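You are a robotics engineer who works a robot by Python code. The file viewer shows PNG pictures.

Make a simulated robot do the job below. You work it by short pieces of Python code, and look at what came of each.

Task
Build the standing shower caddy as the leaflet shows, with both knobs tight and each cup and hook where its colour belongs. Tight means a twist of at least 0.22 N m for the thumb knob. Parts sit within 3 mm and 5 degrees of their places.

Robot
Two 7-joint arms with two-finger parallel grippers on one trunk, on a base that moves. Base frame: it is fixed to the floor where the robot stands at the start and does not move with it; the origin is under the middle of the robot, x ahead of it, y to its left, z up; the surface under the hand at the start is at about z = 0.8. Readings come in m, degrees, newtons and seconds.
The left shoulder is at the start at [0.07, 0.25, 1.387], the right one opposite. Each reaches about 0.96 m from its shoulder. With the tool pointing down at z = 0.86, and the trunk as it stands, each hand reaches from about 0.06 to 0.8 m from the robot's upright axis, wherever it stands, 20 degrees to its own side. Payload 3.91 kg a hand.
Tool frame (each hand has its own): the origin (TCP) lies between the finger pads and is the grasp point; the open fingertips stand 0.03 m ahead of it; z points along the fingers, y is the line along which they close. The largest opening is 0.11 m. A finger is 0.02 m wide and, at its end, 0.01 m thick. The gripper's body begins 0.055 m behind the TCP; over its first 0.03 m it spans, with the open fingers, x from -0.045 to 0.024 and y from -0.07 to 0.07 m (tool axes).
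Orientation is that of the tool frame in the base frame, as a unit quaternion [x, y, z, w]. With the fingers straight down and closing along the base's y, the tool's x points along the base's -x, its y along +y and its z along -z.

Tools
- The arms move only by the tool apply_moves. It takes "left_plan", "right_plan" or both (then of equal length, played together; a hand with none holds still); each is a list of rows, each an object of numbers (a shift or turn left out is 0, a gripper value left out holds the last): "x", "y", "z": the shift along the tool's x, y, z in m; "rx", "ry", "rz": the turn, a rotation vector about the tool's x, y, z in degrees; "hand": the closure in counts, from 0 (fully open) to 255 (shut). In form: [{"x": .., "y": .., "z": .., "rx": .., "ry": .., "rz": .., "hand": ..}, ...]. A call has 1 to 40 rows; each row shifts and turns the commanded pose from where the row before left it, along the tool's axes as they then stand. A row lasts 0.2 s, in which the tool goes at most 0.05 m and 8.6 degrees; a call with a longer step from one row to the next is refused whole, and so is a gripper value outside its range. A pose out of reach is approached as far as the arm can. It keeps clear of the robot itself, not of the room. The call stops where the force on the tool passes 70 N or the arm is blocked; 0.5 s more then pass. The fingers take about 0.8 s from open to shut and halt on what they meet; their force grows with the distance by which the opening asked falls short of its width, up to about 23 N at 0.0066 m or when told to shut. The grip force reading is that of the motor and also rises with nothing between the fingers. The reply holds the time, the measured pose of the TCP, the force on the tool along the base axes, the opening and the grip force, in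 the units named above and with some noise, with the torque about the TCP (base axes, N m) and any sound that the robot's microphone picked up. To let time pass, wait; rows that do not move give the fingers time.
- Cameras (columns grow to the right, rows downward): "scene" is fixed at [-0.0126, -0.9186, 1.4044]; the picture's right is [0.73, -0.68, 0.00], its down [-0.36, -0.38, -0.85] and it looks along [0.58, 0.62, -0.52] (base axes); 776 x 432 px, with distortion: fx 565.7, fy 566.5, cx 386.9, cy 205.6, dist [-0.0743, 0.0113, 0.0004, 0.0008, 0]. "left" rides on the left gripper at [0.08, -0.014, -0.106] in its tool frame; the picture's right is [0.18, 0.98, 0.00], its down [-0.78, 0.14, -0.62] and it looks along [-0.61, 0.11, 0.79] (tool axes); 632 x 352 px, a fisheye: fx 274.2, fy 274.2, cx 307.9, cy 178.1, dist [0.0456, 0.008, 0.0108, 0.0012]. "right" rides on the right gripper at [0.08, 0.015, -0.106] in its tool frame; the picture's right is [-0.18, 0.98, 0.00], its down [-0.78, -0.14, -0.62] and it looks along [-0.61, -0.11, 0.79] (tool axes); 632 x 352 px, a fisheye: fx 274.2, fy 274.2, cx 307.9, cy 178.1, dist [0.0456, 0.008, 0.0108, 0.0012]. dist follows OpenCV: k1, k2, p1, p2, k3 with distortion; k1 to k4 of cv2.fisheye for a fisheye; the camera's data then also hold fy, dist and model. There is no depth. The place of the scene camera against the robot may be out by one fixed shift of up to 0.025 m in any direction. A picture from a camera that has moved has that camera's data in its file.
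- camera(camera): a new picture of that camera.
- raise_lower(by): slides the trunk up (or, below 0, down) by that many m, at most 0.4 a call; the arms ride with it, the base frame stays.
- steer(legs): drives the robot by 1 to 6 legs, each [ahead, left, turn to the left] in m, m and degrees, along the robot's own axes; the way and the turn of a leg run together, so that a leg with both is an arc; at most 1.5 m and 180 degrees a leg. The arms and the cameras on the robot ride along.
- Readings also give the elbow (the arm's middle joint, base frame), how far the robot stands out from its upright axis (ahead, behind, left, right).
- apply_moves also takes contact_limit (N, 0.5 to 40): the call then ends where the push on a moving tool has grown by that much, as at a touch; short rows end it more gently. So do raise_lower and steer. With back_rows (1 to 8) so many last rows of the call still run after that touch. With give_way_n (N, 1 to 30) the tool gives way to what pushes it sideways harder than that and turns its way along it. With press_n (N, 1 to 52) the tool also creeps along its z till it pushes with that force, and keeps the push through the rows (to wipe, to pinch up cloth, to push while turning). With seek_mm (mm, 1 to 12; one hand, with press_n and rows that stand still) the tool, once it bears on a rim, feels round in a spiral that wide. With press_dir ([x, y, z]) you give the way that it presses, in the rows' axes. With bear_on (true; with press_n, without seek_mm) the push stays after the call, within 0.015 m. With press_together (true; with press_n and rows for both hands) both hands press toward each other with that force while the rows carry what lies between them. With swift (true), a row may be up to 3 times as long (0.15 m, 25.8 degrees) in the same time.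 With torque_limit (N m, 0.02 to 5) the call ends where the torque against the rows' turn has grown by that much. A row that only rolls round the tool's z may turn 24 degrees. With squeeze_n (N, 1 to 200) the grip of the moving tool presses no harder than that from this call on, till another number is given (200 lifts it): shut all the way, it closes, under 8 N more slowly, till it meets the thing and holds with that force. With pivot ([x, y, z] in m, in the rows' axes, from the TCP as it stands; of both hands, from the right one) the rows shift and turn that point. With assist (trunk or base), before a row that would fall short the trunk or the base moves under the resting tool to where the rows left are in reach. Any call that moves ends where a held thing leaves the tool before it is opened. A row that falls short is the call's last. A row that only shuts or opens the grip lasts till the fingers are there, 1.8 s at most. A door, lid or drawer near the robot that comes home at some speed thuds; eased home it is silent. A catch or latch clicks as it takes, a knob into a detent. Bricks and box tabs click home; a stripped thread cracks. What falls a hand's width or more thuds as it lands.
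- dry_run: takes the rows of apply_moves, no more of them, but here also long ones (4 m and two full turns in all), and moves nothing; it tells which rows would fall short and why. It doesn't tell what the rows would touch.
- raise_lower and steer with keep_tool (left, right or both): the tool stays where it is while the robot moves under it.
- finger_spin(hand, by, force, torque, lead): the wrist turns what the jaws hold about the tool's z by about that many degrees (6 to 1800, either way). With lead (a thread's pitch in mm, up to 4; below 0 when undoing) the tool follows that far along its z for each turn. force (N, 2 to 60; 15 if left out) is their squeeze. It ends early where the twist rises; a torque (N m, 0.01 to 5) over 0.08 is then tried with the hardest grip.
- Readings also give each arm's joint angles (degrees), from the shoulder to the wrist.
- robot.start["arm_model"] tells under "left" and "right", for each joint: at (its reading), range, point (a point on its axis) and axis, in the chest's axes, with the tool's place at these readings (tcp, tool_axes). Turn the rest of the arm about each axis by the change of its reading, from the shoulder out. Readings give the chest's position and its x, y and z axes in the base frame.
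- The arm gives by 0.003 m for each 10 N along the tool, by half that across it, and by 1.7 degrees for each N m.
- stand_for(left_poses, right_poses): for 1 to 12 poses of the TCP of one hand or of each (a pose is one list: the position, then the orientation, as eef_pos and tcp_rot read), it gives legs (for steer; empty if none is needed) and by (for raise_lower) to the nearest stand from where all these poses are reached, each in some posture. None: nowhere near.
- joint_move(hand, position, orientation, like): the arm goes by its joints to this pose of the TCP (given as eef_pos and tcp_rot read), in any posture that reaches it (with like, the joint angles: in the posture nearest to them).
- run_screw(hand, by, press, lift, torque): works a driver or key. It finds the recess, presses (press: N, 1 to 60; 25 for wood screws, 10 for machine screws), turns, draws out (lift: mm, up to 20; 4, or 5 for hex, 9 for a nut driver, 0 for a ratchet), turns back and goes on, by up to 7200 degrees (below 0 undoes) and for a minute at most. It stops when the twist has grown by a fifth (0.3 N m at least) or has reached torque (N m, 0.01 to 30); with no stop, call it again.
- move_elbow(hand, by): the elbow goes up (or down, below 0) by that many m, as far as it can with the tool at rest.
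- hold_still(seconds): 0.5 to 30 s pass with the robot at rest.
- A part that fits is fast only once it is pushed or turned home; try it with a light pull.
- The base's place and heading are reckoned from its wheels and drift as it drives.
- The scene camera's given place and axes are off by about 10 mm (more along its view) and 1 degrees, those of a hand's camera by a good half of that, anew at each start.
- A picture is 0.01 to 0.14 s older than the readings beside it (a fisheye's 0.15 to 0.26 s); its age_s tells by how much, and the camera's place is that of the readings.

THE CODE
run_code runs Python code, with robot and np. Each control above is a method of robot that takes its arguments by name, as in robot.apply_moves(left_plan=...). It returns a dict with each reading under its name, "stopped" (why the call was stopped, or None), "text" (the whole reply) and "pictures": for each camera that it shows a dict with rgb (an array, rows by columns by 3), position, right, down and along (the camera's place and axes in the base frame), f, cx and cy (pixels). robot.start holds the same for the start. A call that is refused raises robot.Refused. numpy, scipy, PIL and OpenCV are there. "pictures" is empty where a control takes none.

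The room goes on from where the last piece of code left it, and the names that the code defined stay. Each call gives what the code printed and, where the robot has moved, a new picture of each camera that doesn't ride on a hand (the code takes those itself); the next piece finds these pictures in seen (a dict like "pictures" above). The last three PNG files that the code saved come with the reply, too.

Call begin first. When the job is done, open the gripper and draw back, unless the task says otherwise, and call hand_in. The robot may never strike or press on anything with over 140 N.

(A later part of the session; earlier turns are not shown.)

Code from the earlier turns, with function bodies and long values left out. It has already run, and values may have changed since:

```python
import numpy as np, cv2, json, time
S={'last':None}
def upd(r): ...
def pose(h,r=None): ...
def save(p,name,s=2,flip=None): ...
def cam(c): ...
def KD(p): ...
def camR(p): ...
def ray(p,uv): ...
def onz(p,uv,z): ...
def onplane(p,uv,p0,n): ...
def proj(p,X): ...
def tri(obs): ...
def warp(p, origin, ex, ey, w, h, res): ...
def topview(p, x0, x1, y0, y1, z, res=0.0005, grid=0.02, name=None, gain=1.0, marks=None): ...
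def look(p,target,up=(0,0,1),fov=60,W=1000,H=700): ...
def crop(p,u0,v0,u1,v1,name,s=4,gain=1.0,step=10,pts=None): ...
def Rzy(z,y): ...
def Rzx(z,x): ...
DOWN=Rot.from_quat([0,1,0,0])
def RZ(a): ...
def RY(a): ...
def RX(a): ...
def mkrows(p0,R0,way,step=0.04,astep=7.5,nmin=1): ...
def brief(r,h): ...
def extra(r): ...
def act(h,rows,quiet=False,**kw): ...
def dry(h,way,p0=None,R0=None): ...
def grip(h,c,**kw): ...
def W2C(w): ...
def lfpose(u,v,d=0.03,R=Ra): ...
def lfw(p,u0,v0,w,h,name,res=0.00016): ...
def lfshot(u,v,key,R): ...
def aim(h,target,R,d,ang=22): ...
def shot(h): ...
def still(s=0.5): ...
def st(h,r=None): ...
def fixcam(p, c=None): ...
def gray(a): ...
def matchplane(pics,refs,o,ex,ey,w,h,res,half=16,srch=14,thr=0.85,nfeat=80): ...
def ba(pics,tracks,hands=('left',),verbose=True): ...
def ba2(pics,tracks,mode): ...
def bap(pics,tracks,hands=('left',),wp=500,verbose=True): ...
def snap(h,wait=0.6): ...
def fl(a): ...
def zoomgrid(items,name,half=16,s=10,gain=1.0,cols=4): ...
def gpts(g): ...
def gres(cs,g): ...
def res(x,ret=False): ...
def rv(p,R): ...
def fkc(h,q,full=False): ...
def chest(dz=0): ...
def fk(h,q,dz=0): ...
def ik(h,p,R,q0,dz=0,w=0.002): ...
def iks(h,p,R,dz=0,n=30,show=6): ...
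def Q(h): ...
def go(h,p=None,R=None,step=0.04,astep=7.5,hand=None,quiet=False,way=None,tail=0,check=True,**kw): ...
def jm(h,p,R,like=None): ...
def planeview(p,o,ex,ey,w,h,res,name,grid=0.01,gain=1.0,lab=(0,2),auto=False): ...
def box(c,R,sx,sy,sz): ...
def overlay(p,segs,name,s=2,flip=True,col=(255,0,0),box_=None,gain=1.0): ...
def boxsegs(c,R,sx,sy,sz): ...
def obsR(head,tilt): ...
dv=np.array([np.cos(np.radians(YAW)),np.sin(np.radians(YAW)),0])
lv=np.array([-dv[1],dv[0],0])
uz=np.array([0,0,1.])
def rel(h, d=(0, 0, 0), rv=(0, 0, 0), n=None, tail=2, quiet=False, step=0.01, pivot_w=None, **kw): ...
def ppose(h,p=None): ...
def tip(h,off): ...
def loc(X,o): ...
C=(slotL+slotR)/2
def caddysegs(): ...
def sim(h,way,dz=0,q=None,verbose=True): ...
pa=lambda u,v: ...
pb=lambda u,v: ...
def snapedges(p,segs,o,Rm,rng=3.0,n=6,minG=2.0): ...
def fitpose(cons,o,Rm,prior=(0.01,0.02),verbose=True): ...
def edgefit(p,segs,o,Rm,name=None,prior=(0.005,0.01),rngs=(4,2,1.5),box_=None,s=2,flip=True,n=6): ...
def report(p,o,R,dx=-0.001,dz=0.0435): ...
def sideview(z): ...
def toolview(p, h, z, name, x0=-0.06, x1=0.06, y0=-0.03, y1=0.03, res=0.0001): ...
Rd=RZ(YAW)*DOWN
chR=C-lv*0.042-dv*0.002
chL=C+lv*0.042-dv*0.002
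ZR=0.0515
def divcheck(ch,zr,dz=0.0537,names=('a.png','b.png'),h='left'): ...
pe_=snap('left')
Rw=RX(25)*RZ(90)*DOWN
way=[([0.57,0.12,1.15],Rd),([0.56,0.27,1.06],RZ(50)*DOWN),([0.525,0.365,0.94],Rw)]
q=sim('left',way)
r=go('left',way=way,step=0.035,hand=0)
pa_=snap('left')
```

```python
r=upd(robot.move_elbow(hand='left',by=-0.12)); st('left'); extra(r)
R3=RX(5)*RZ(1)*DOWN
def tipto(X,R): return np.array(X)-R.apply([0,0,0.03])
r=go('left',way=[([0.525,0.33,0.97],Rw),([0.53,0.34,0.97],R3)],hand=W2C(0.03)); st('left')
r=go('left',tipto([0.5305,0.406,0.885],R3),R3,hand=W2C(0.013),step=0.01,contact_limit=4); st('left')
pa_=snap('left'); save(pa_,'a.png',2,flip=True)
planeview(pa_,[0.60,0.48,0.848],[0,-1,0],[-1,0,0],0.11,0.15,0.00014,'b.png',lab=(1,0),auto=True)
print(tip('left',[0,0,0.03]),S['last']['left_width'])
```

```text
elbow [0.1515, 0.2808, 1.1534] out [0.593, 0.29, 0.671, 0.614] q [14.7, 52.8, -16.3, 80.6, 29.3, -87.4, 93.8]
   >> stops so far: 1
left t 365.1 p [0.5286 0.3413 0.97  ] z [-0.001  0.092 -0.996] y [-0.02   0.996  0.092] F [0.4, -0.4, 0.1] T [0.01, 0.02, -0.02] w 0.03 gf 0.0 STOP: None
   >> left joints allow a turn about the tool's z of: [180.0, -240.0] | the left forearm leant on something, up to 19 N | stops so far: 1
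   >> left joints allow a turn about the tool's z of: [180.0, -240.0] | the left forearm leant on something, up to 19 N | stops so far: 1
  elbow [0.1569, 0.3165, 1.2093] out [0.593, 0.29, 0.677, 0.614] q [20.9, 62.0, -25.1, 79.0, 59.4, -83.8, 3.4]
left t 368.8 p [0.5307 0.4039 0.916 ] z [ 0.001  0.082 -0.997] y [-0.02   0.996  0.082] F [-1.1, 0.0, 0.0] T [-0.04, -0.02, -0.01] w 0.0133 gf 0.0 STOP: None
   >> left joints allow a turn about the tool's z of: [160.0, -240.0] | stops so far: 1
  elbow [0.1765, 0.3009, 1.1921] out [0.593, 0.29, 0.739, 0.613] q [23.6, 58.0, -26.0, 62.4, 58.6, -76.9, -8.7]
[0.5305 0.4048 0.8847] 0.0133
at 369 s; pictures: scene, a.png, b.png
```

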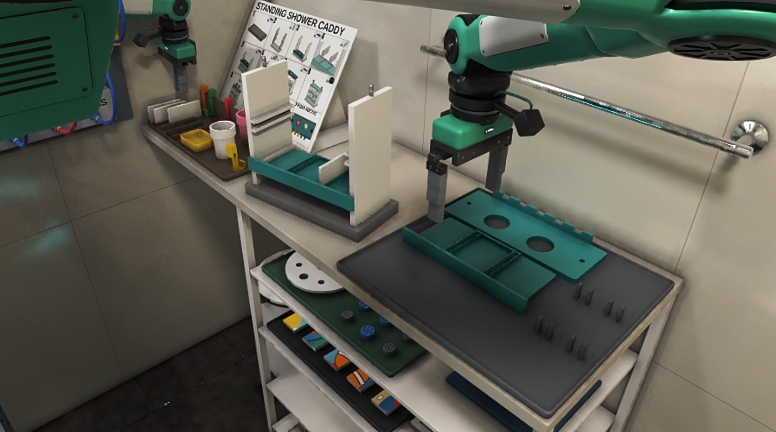

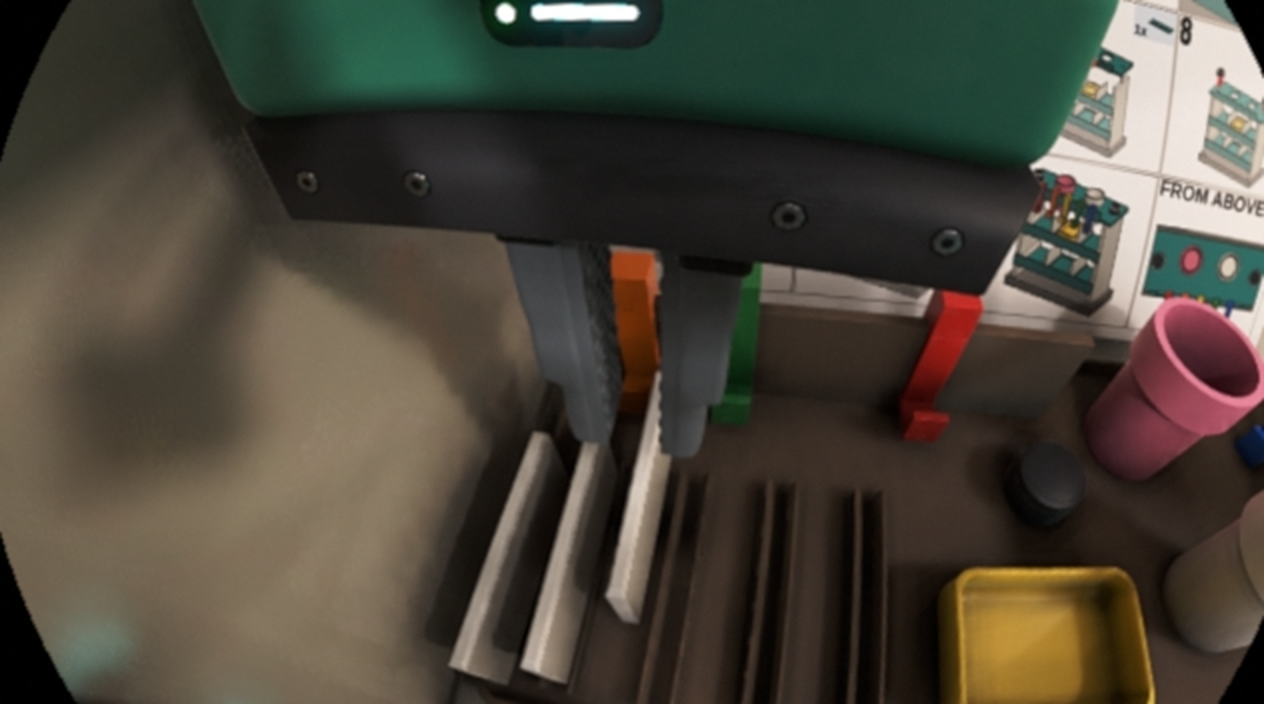

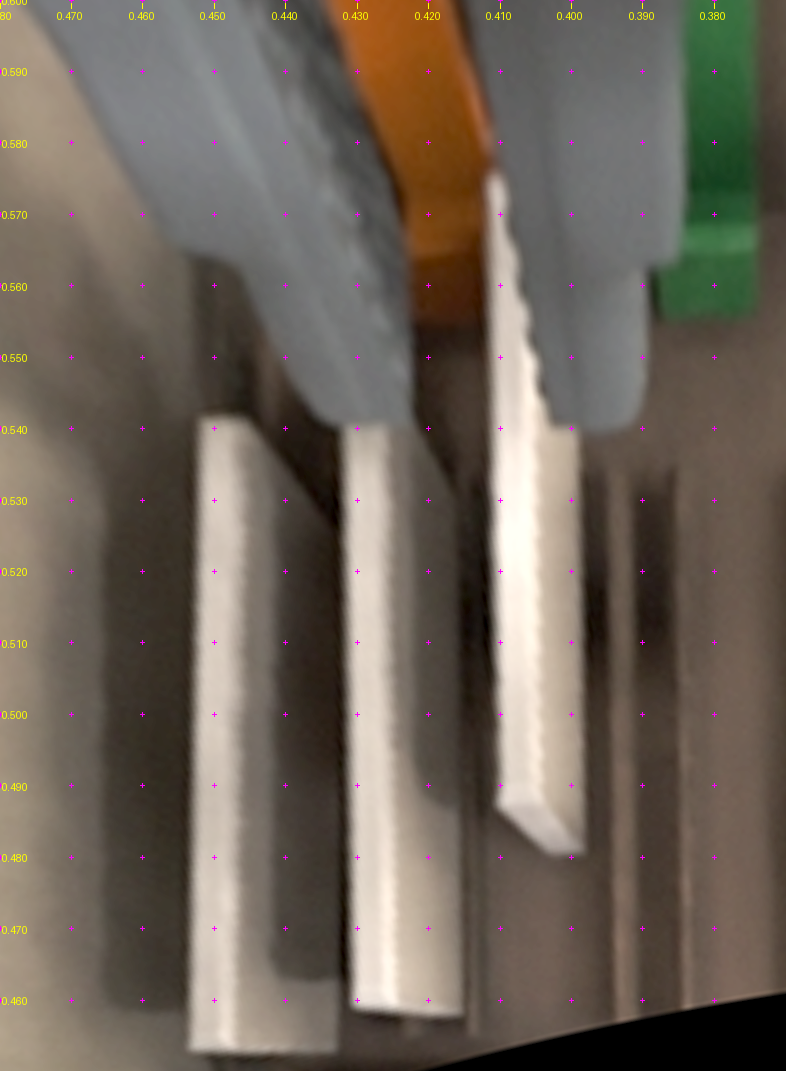

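```python
r=rel('left',[0.0008,0.0026,-0.030],step=0.01,contact_limit=3); st('left')
pa_=snap('left')
planeview(pa_,[0.60,0.46,0.848],[0,-1,0],[-1,0,0],0.09,0.15,0.00014,'b.png',lab=(1,0),auto=True)
tp,tR=ppose('left',pa_); print(tp+tR.apply([0,0,0.03]))
```

```text
left t 371.2 p [0.533  0.4048 0.8867] z [ 0.001  0.082 -0.997] y [-0.02   0.996  0.082] F [-0.4, -0.7, -0.5] T [0.0, 0.02, -0.02] w 0.0133 gf 0.1 STOP: None
   >> left joints allow a turn about the tool's z of: [160.0, -240.0] | stops so far: 1
  elbow [0.1859, 0.2906, 1.182] out [0.593, 0.29, 0.741, 0.613] q [24.5, 55.2, -26.8, 57.4, 57.2, -74.2, -10.9]
[0.5325 0.4076 0.8567]
at 372 s; pictures: scene, b.png
```

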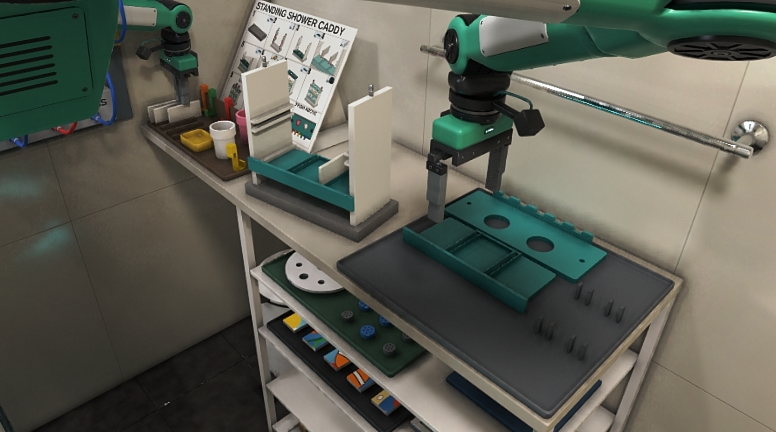

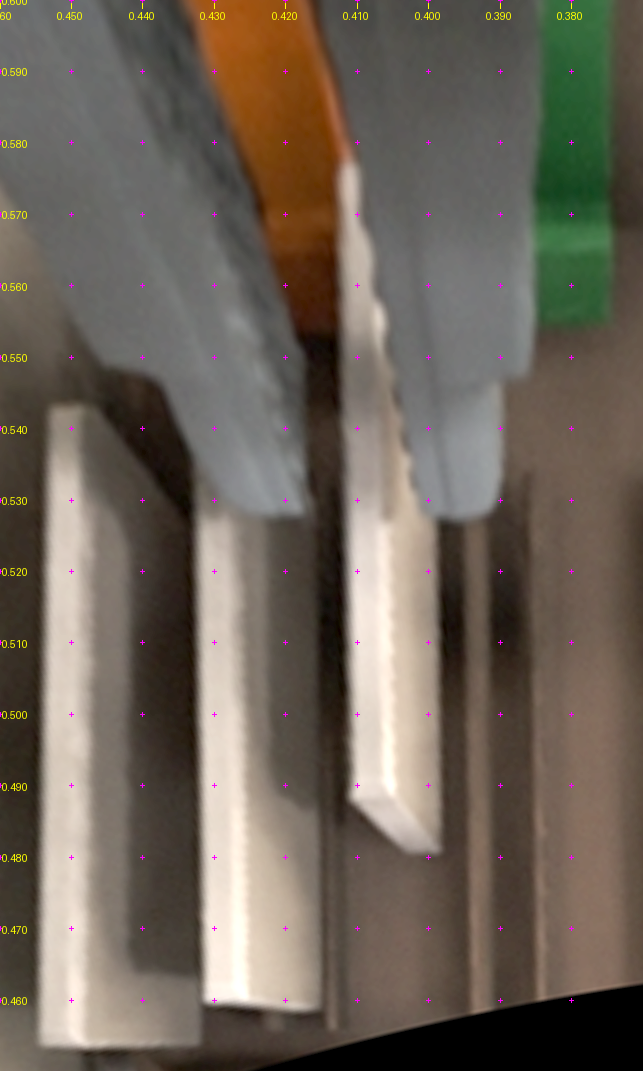

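```python
r=rel('left',[0,-0.0002,-0.025],step=0.003,contact_limit=2.5,tail=0)
assert not r['stopped']
r=grip('left',255)
pb_=snap('left'); save(pb_,'a.png',2,flip=True)
r=rel('left',[0,-0.001,0.06],step=0.012); st('left')
r=rel('left',[0,-0.06,0.0],step=0.02); st('left')
pc_=snap('left'); save(pc_,'b.png',2,flip=True)
toolview(pc_,'left',0.0565,'c.png')
```

```text
left t 374.0 p [0.5324 0.4064 0.8598] z [ 0.001  0.082 -0.997] y [-0.02   0.996  0.082] F [0.9, 0.0, 0.1] T [0.0, 0.01, -0.01] w 0.0133 gf 0.1 STOP: None
   >> left joints allow a turn about the tool's z of: [160.0, -230.0] | stops so far: 1
left t 375.0 p [0.5316 0.4051 0.8608] z [ 0.001  0.084 -0.996] y [-0.02   0.996  0.084] F [0.2, 0.9, -0.4] T [0.0, -0.01, 0.01] w 0.0051 gf 23.2 STOP: None
   >> left joints allow a turn about the tool's z of: [160.0, -230.0] | stops so far: 1
left t 377.3 p [0.5308 0.4047 0.9214] z [ 0.001  0.084 -0.996] y [-0.02   0.996  0.084] F [0.1, 0.6, -1.3] T [0.03, -0.02, 0.01] w 0.0051 gf 23.4 STOP: None
   >> left joints allow a turn about the tool's z of: [160.0, -240.0] | stops so far: 1
  elbow [0.1763, 0.3012, 1.1978] out [0.593, 0.29, 0.741, 0.613] q [24.2, 58.8, -27.0, 62.8, 59.4, -76.8, -8.4]
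left t 378.8 p [0.5319 0.3474 0.9215] z [ 0.001  0.084 -0.996] y [-0.02   0.996  0.084] F [-0.2, 0.3, -1.1] T [-0.04, -0.02, 0.02] w 0.0051 gf 22.8 STOP: None
   >> left joints allow a turn about the tool's z of: [170.0, -240.0] | stops so far: 1
  elbow [0.1657, 0.3065, 1.1907] out [0.593, 0.29, 0.683, 0.614] q [21.0, 58.6, -27.3, 72.8, 57.7, -78.7, 0.8]
at 379 s; pictures: scene, a.png, b.png, c.png
```

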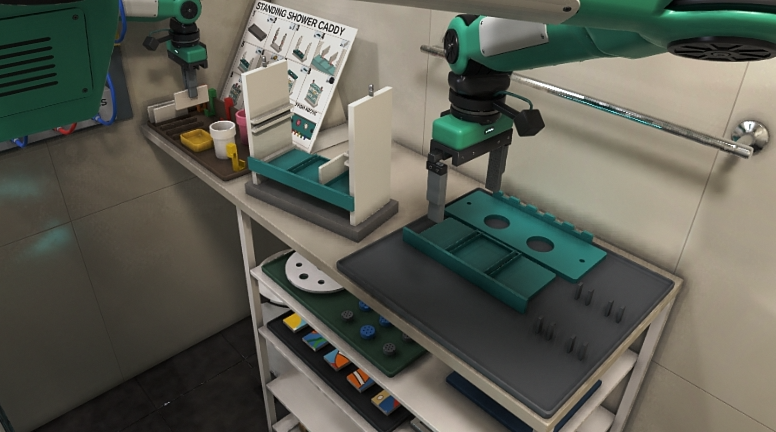

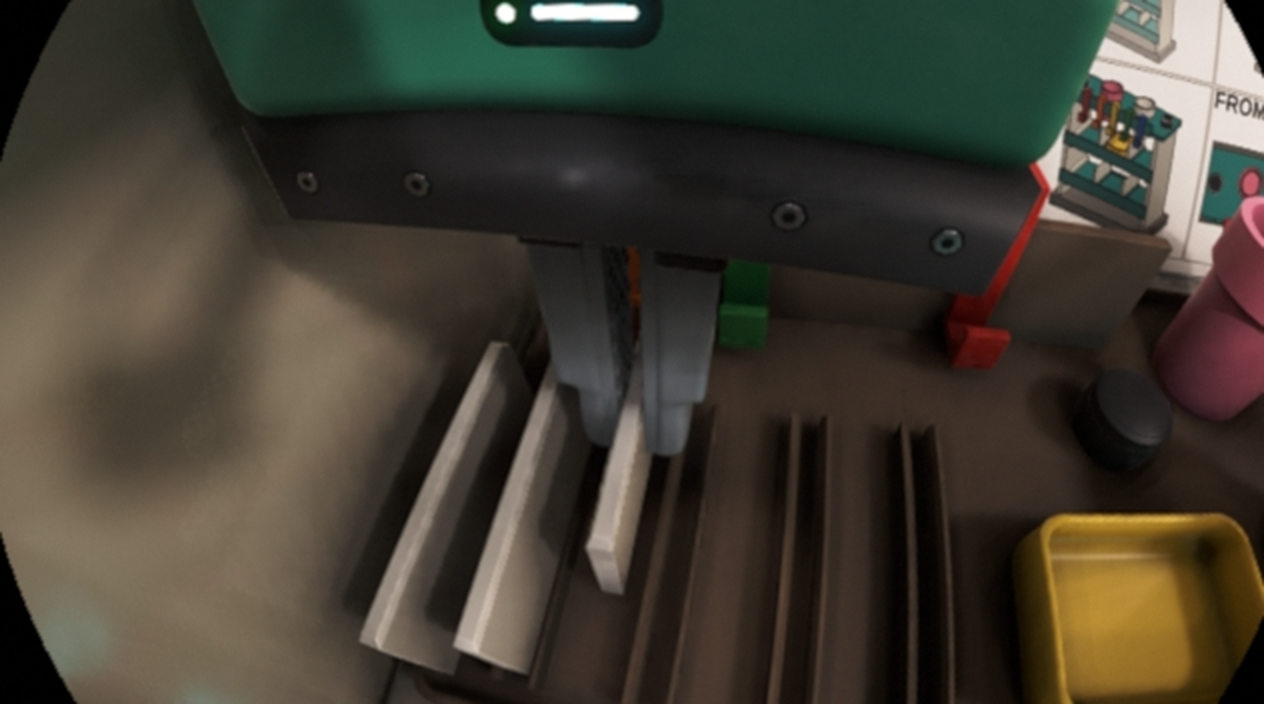

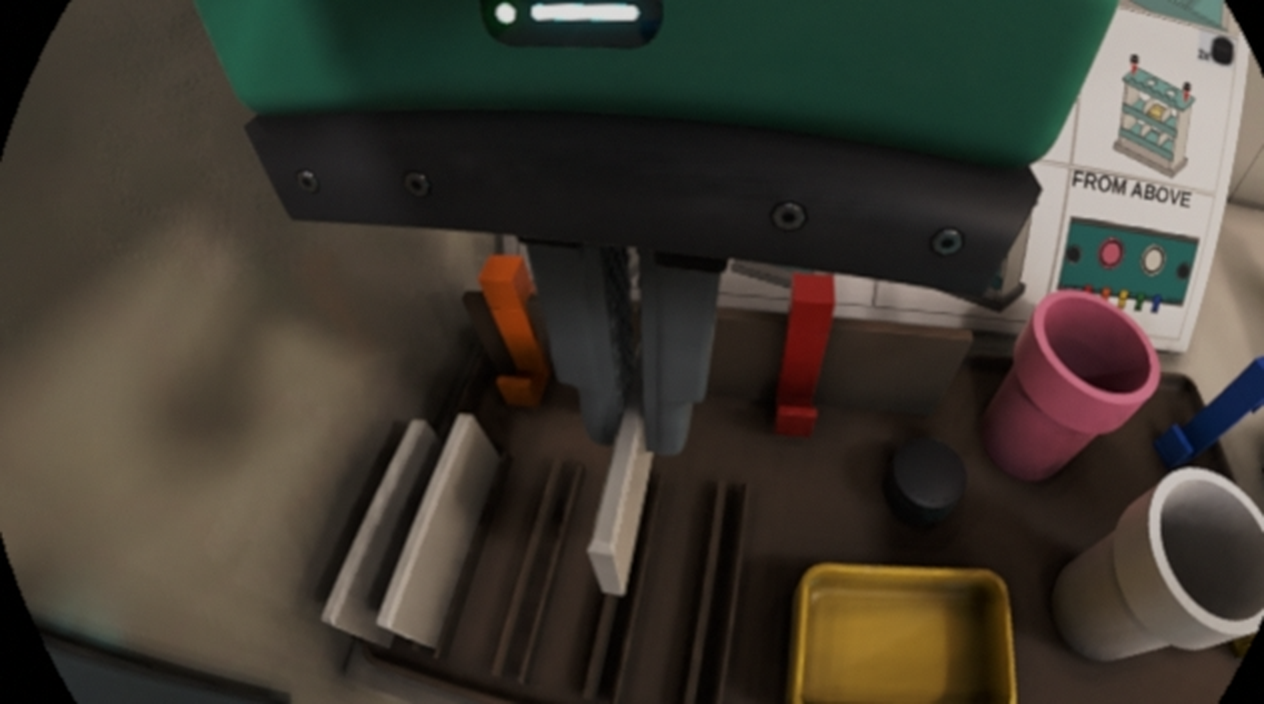

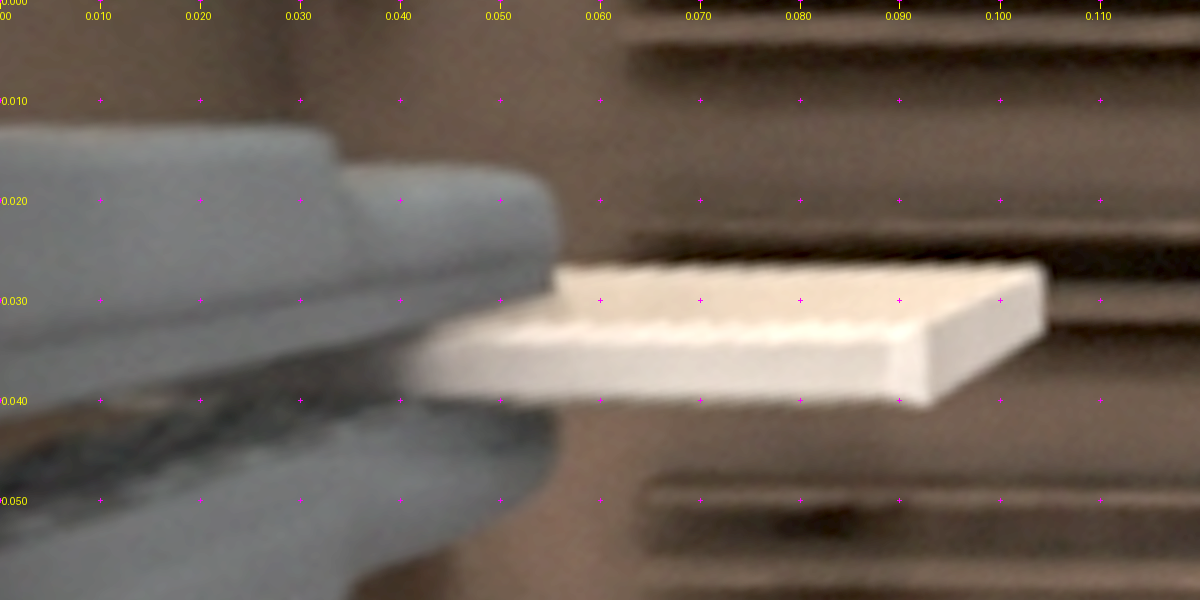

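```python
r=upd(robot.steer(legs=[[0.02,-0.07,0]])); print(r['robot x, y, heading']); extra(r); st('left'); brief(r,'left')
r=go('left',way=[([0.56,0.26,1.02],DOWN),([0.57,0.12,1.15],Rd)],step=0.035); st('left')
r=go('left',chL+uz*0.325,Rd,step=0.035); st('left')
pR=snap('right'); v=look(pR,[0.2,0.45,1.1],fov=50); save(v,'a.png',1)
sc=cam('scene'); crop(sc,0,0,330,200,'b.png',4)
```

```text
[0.0194, -0.3497, -0.0]
   >> stops so far: 1
  elbow [0.1852, 0.2347, 1.1921] out [0.593, 0.29, 0.683, 0.614] q [21.0, 58.7, -27.2, 72.8, 57.7, -78.7, 0.8]
left t 381.0 p [0.5506 0.2775 0.9202] z [ 0.003  0.086 -0.996] y [-0.022  0.996  0.086] F [0.1, 0.5, 0.4] T [-0.02, 0.01, -0.01] w 0.0051 gf 22.8 STOP: None
left t 383.3 p [0.5679 0.1171 1.1505] z [-0.     0.002 -1.   ] y [-0.215  0.977  0.002] F [-0.4, -1.0, -1.1] T [0.05, 0.01, 0.01] w 0.0051 gf 22.9 STOP: None
   >> left joints allow a turn about the tool's z of: [210.0, -140.0] | stops so far: 1
  elbow [0.2267, 0.2492, 1.2521] out [0.599, 0.29, 0.685, 0.614] q [41.1, 63.1, -32.2, 100.7, 71.8, -104.9, 37.0]
left t 385.3 p [ 0.546  -0.0928  1.1504] z [ 0.  0. -1.] y [-0.213  0.977  0.   ] F [-0.2, 0.0, -0.5] T [0.02, -0.02, -0.03] w 0.0051 gf 23.0 STOP: None
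   >> left joints allow a turn about the tool's z of: [240.0, -100.0] | stops so far: 1
  elbow [0.3244, 0.1966, 1.2637] out [0.593, 0.29, 0.633, 0.615] q [59.8, 51.0, -58.8, 114.3, 75.4, -103.4, 68.9]
at 386 s; pictures: scene, a.png, b.png
```

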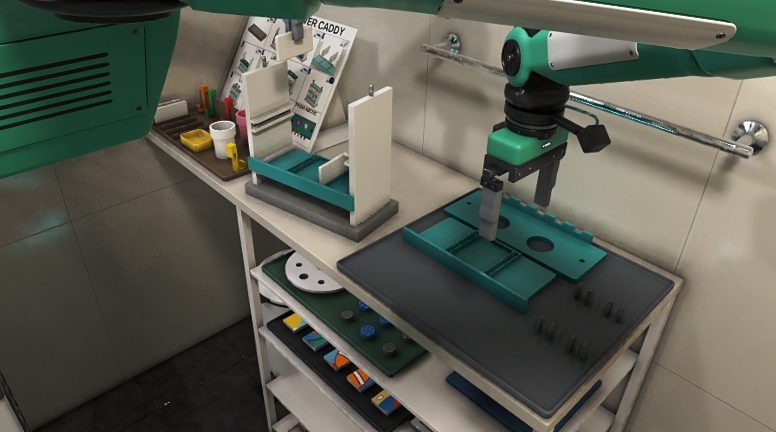

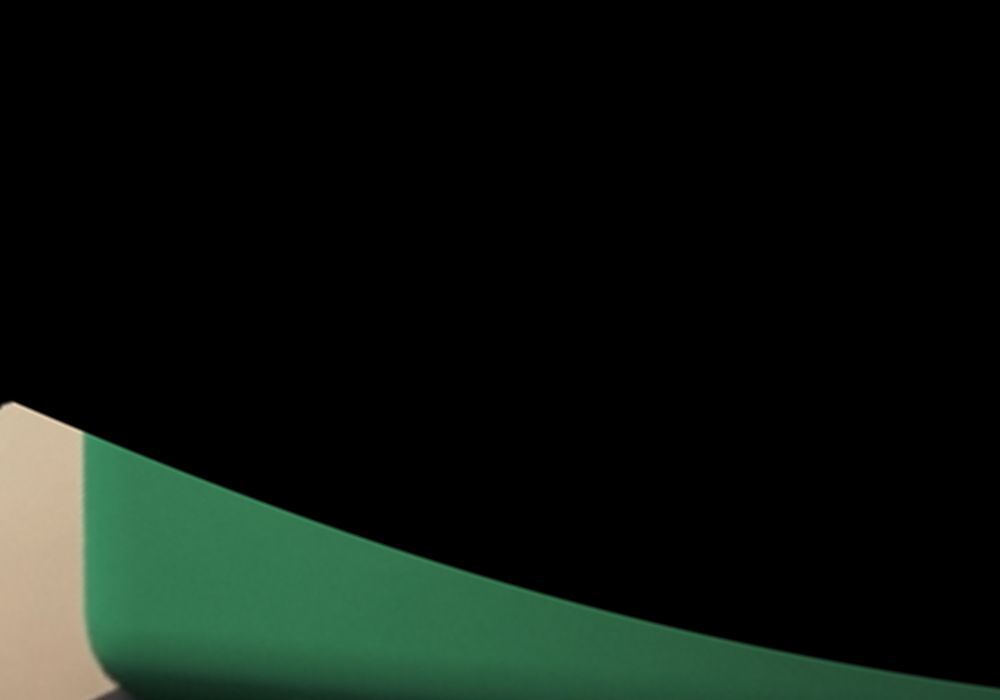

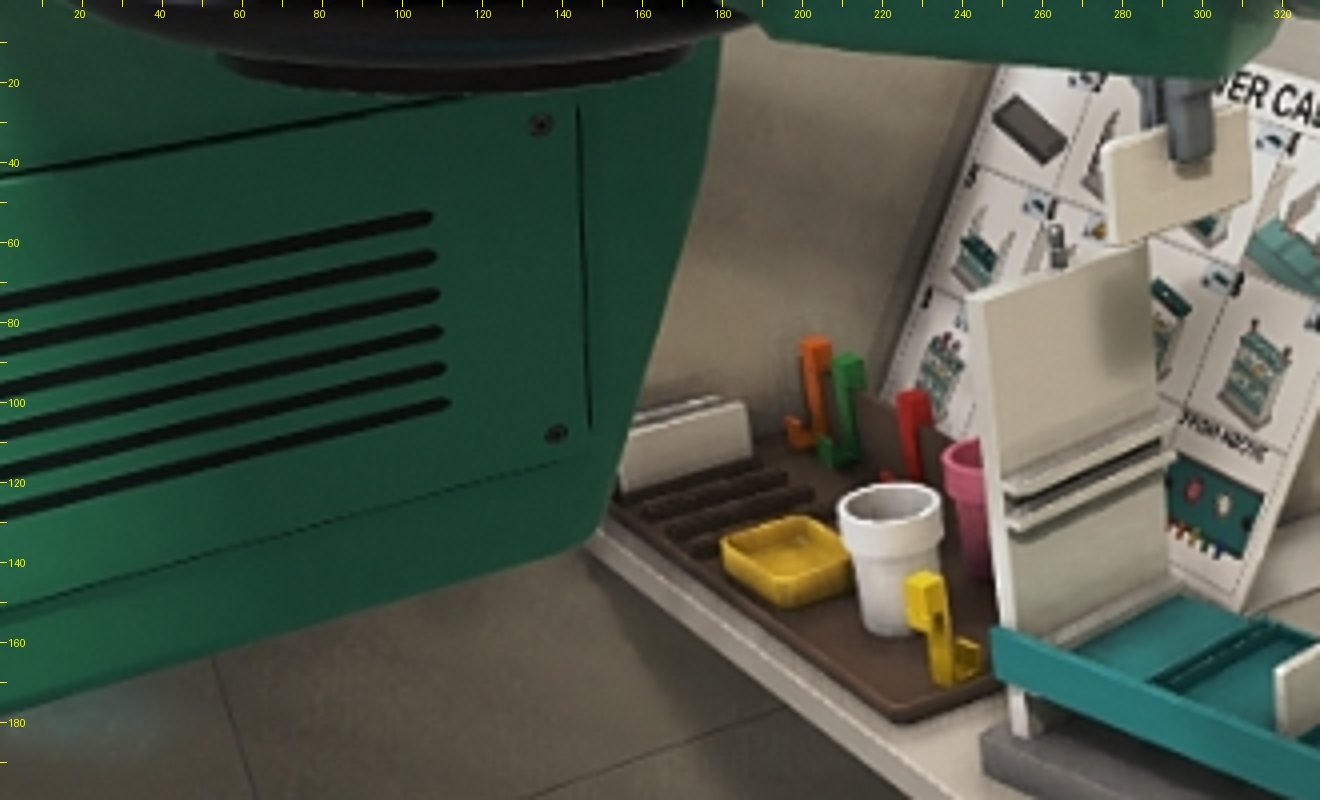

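```python
r=upd(robot.move_elbow(hand='left',by=0.2)); st('left'); extra(r)
q=sim('left',[(chL+uz*0.10,Rd)])
_,_,pts,_=fk('left',q); print('elbow',loc(pts[3],C),'wrist',loc(pts[5],C))
r=go('left',chL+uz*0.225,Rd,step=0.025); st('left')
pd_=snap('left'); save(pd_,'a.png',2,flip=True)
planeview(pd_,C+uz*ZR+dv*0.07+lv*0.14,-lv,-dv,0.28,0.15,0.0002,'b.png',lab=None,auto=True)
```

```text
elbow [0.3416, 0.1984, 1.4599] out [0.593, 0.29, 0.635, 0.614] q [107.6, 51.5, -119.2, 114.2, 93.7, -71.5, 71.8]
   >> stops so far: 1
  q [  85.   42. -126.   99.   77.  -52.   75.] err 0.0 elbow [0.395 0.152 1.347]
  max elbow y 0.195
elbow [-93.8576 315.8715 522.0989] wrist [ -2.044   42.0209 290.0071]
left t 389.5 p [ 0.5428 -0.0971  1.0511] z [ 0.  0. -1.] y [-0.213  0.977  0.   ] F [-0.2, 0.1, -0.1] T [0.02, 0.01, 0.0] w 0.0051 gf 23.1 STOP: None
   >> left joints allow a turn about the tool's z of: [240.0, -100.0] | stops so far: 1
  elbow [0.3701, 0.1859, 1.4166] out [0.593, 0.29, 0.621, 0.615] q [98.9, 48.1, -124.0, 111.3, 85.2, -62.2, 75.1]
at 390 s; pictures: scene, a.png, b.png
```

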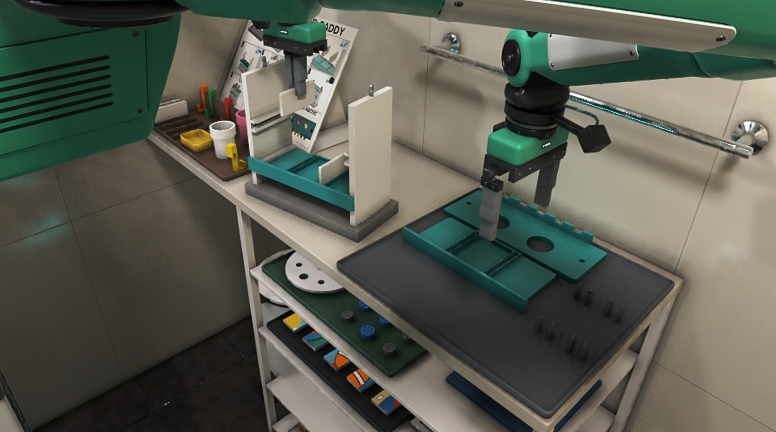

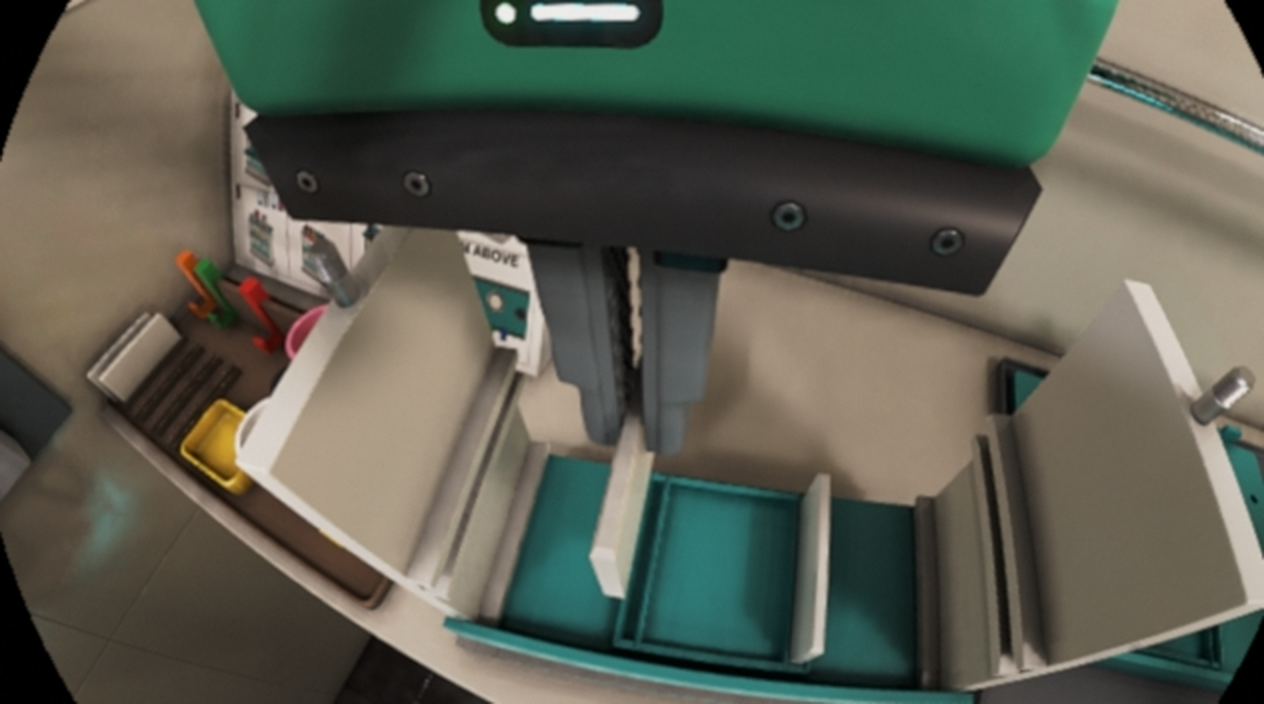

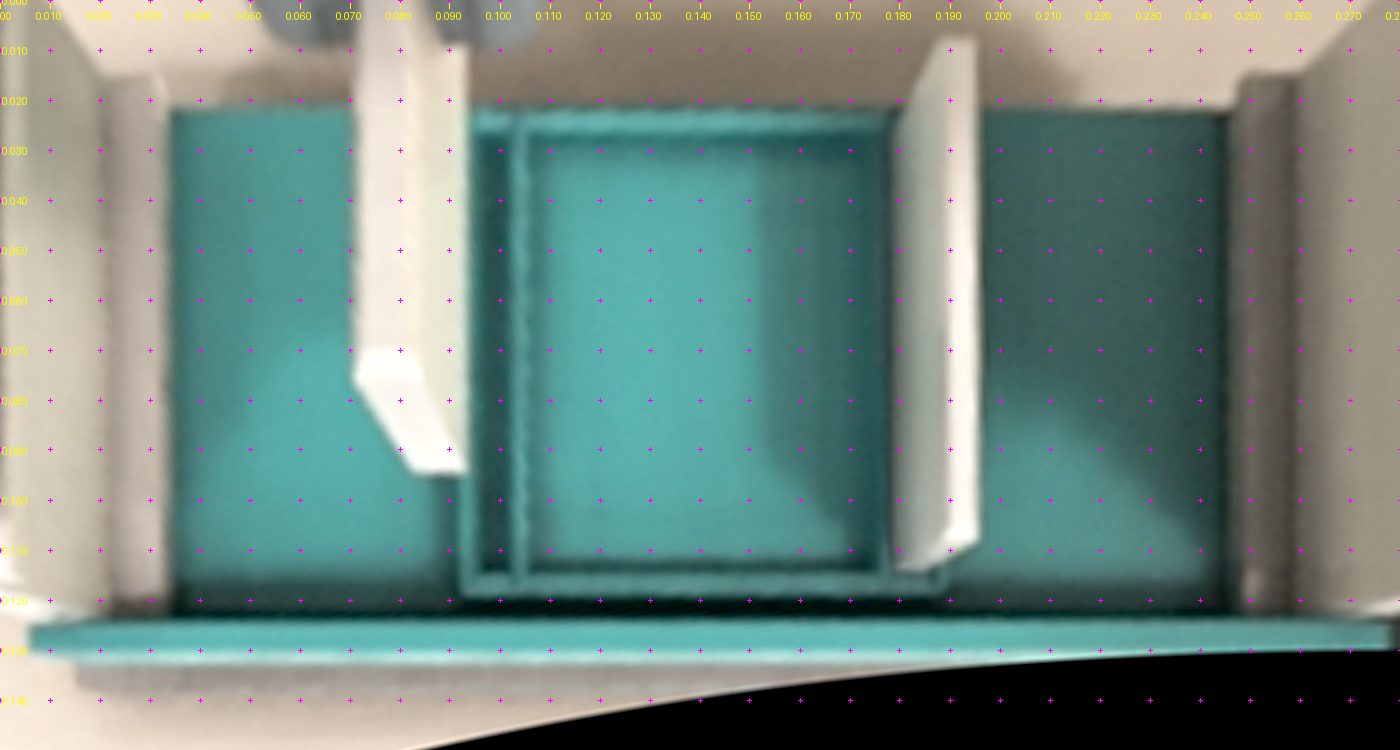

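```python
chR=C-lv*0.042; chL=C+lv*0.042
r=go('left',chL+uz*(ZR+0.02+0.0565),Rd,step=0.012,contact_limit=4); st('left')
r=go('left',chL+uz*(ZR+0.004+0.0565)+dv*0.0005,Rd,step=0.004,contact_limit=3,tail=1)
pd_=divcheck(chL,ZR,0.0565)
```

```text
left t 394.4 p [ 0.5467 -0.0925  0.9499] z [ 0.  0. -1.] y [-0.213  0.977  0.   ] F [-0.2, 0.1, 0.0] T [0.0, 0.03, -0.04] w 0.0051 gf 22.5 STOP: None
   >> left joints allow a turn about the tool's z of: [250.0, -100.0] | stops so far: 1
  elbow [0.3812, 0.1714, 1.3487] out [0.593, 0.29, 0.608, 0.616] q [87.3, 45.2, -123.6, 103.7, 77.9, -56.1, 75.2]
left t 395.6 p [ 0.5444 -0.0962  0.9365] z [ 0.  0. -1.] y [-0.213  0.977  0.   ] F [-0.2, -0.2, 0.0] T [-0.03, 0.01, 0.01] w 0.0051 gf 22.8 STOP: None
   >> left joints allow a turn about the tool's z of: [250.0, -100.0] | stops so far: 1
divider bottom centre rel channel [-0.0069 -0.8797  4.8791] yaw 12.31
at 396 s; pictures: scene, a.png
```

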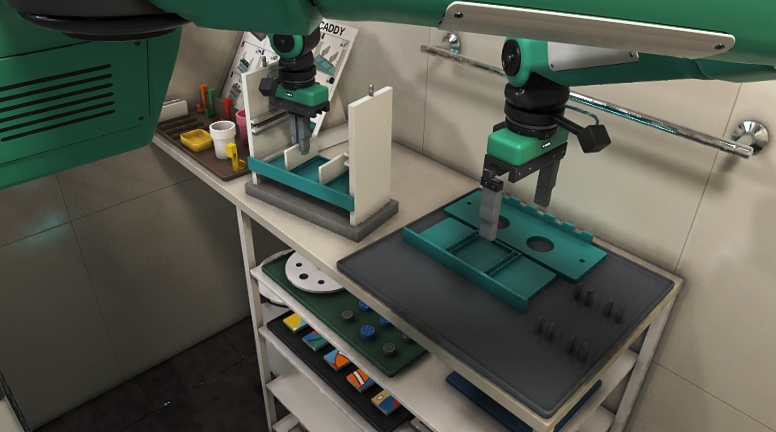

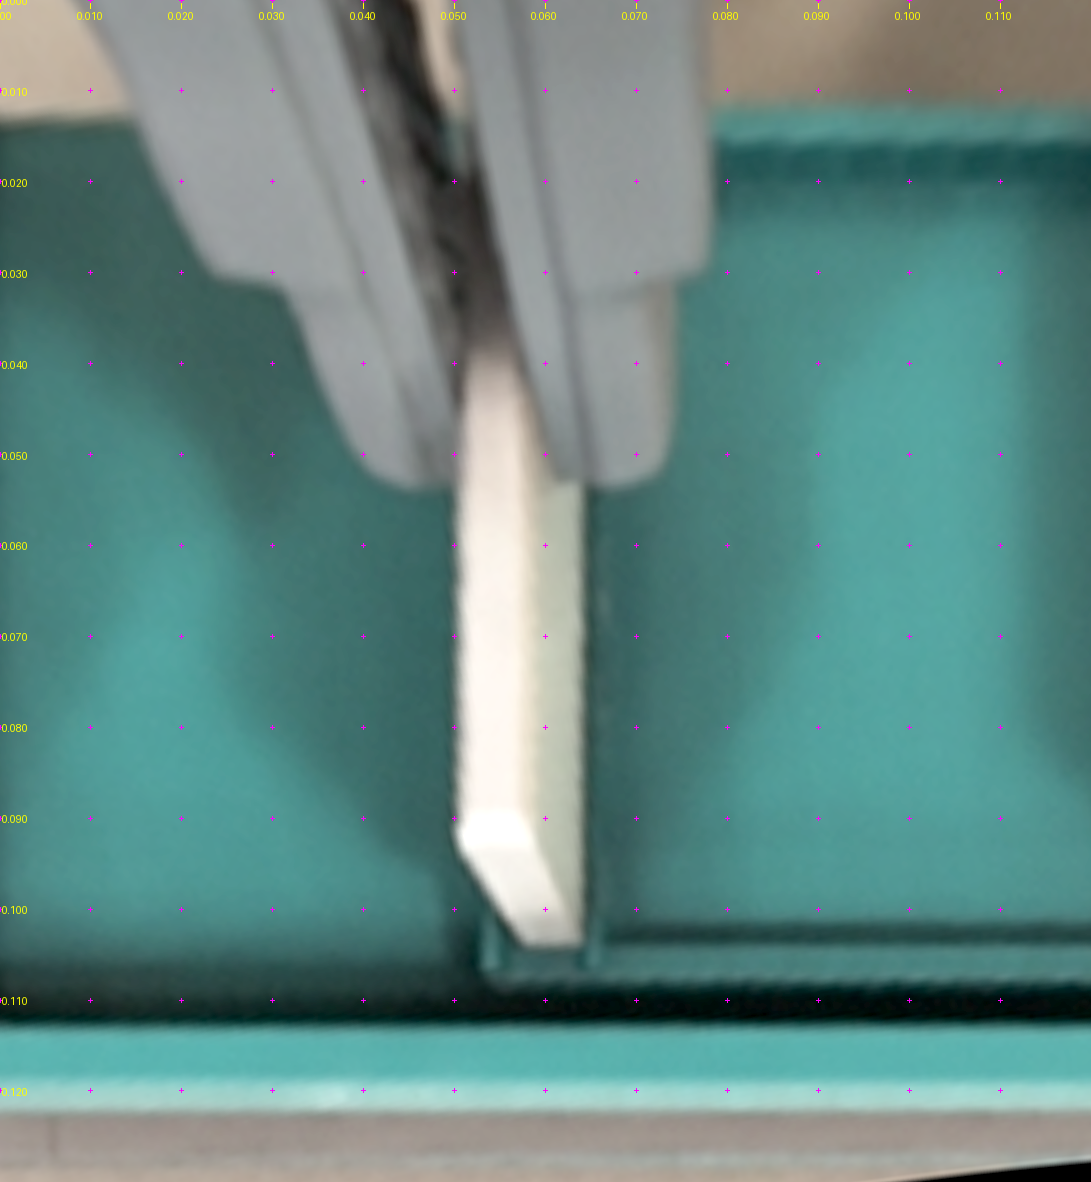

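```python
r=rel('left',dv*0.0014+lv*0.0013-uz*0.0015,n=2)
pd_=divcheck(chL,ZR,0.0565)
```

```text
left t 397.1 p [ 0.5454 -0.0945  0.9371] z [ 0.  0. -1.] y [-0.213  0.977  0.   ] F [-0.5, -0.6, -0.4] T [-0.03, -0.03, -0.01] w 0.0051 gf 22.9 STOP: None
   >> left joints allow a turn about the tool's z of: [250.0, -100.0] | stops so far: 1
divider bottom centre rel channel [1.0349 0.1337 3.8692] yaw 12.37
at 398 s; pictures: scene, a.png
```

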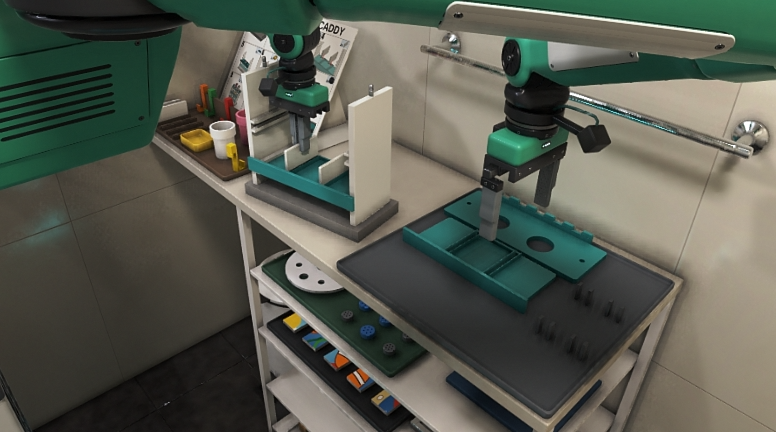

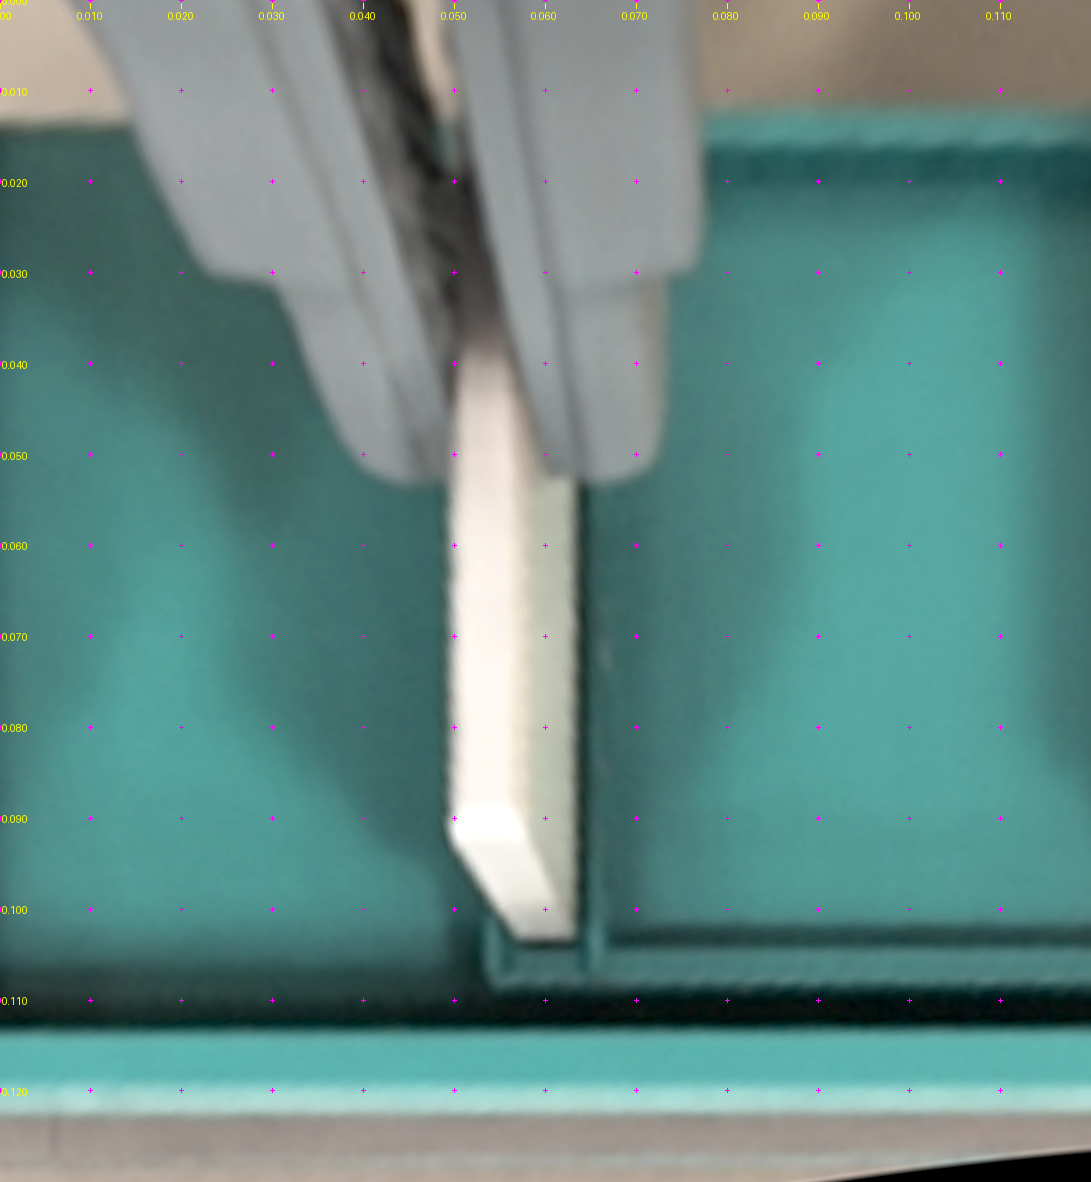

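```python
r=rel('left',-uz*0.018+dv*0.0002+lv*0.0002,step=0.0015,tail=0,contact_limit=4)
pd_=divcheck(chL,ZR,0.0565); brief(S['last'],'left')
```

```text
left t 400.1 p [ 0.5443 -0.095   0.929 ] z [ 0.  0. -1.] y [-0.213  0.977  0.   ] F [0.4, -0.3, 0.3] T [-0.03, 0.03, -0.03] w 0.0051 gf 23.1 STOP: stopped in row 9 (left hand): the force on the tool changed by as much as was asked; the commanded pose now lies on the row's line, as far along as the tool got
   >> left joints allow a turn about the tool's z of: [250.0, -100.0] | stops so far: 1 | stopped in row 9 (left hand): the force on the tool changed by as much as was asked; the commanded pose now lies on the row's line, as far along as the tool got
divider bottom centre rel channel [-0.497  -0.3978 -5.5396] yaw 12.3
left t 400.7 p [ 0.5443 -0.095   0.929 ] z [ 0.  0. -1.] y [-0.213  0.977  0.   ] F [0.9, -0.1, 0.8] T [0.02, 0.04, 0.0] w 0.0051 gf 23.0 STOP: None
at 401 s; pictures: scene, a.png
```

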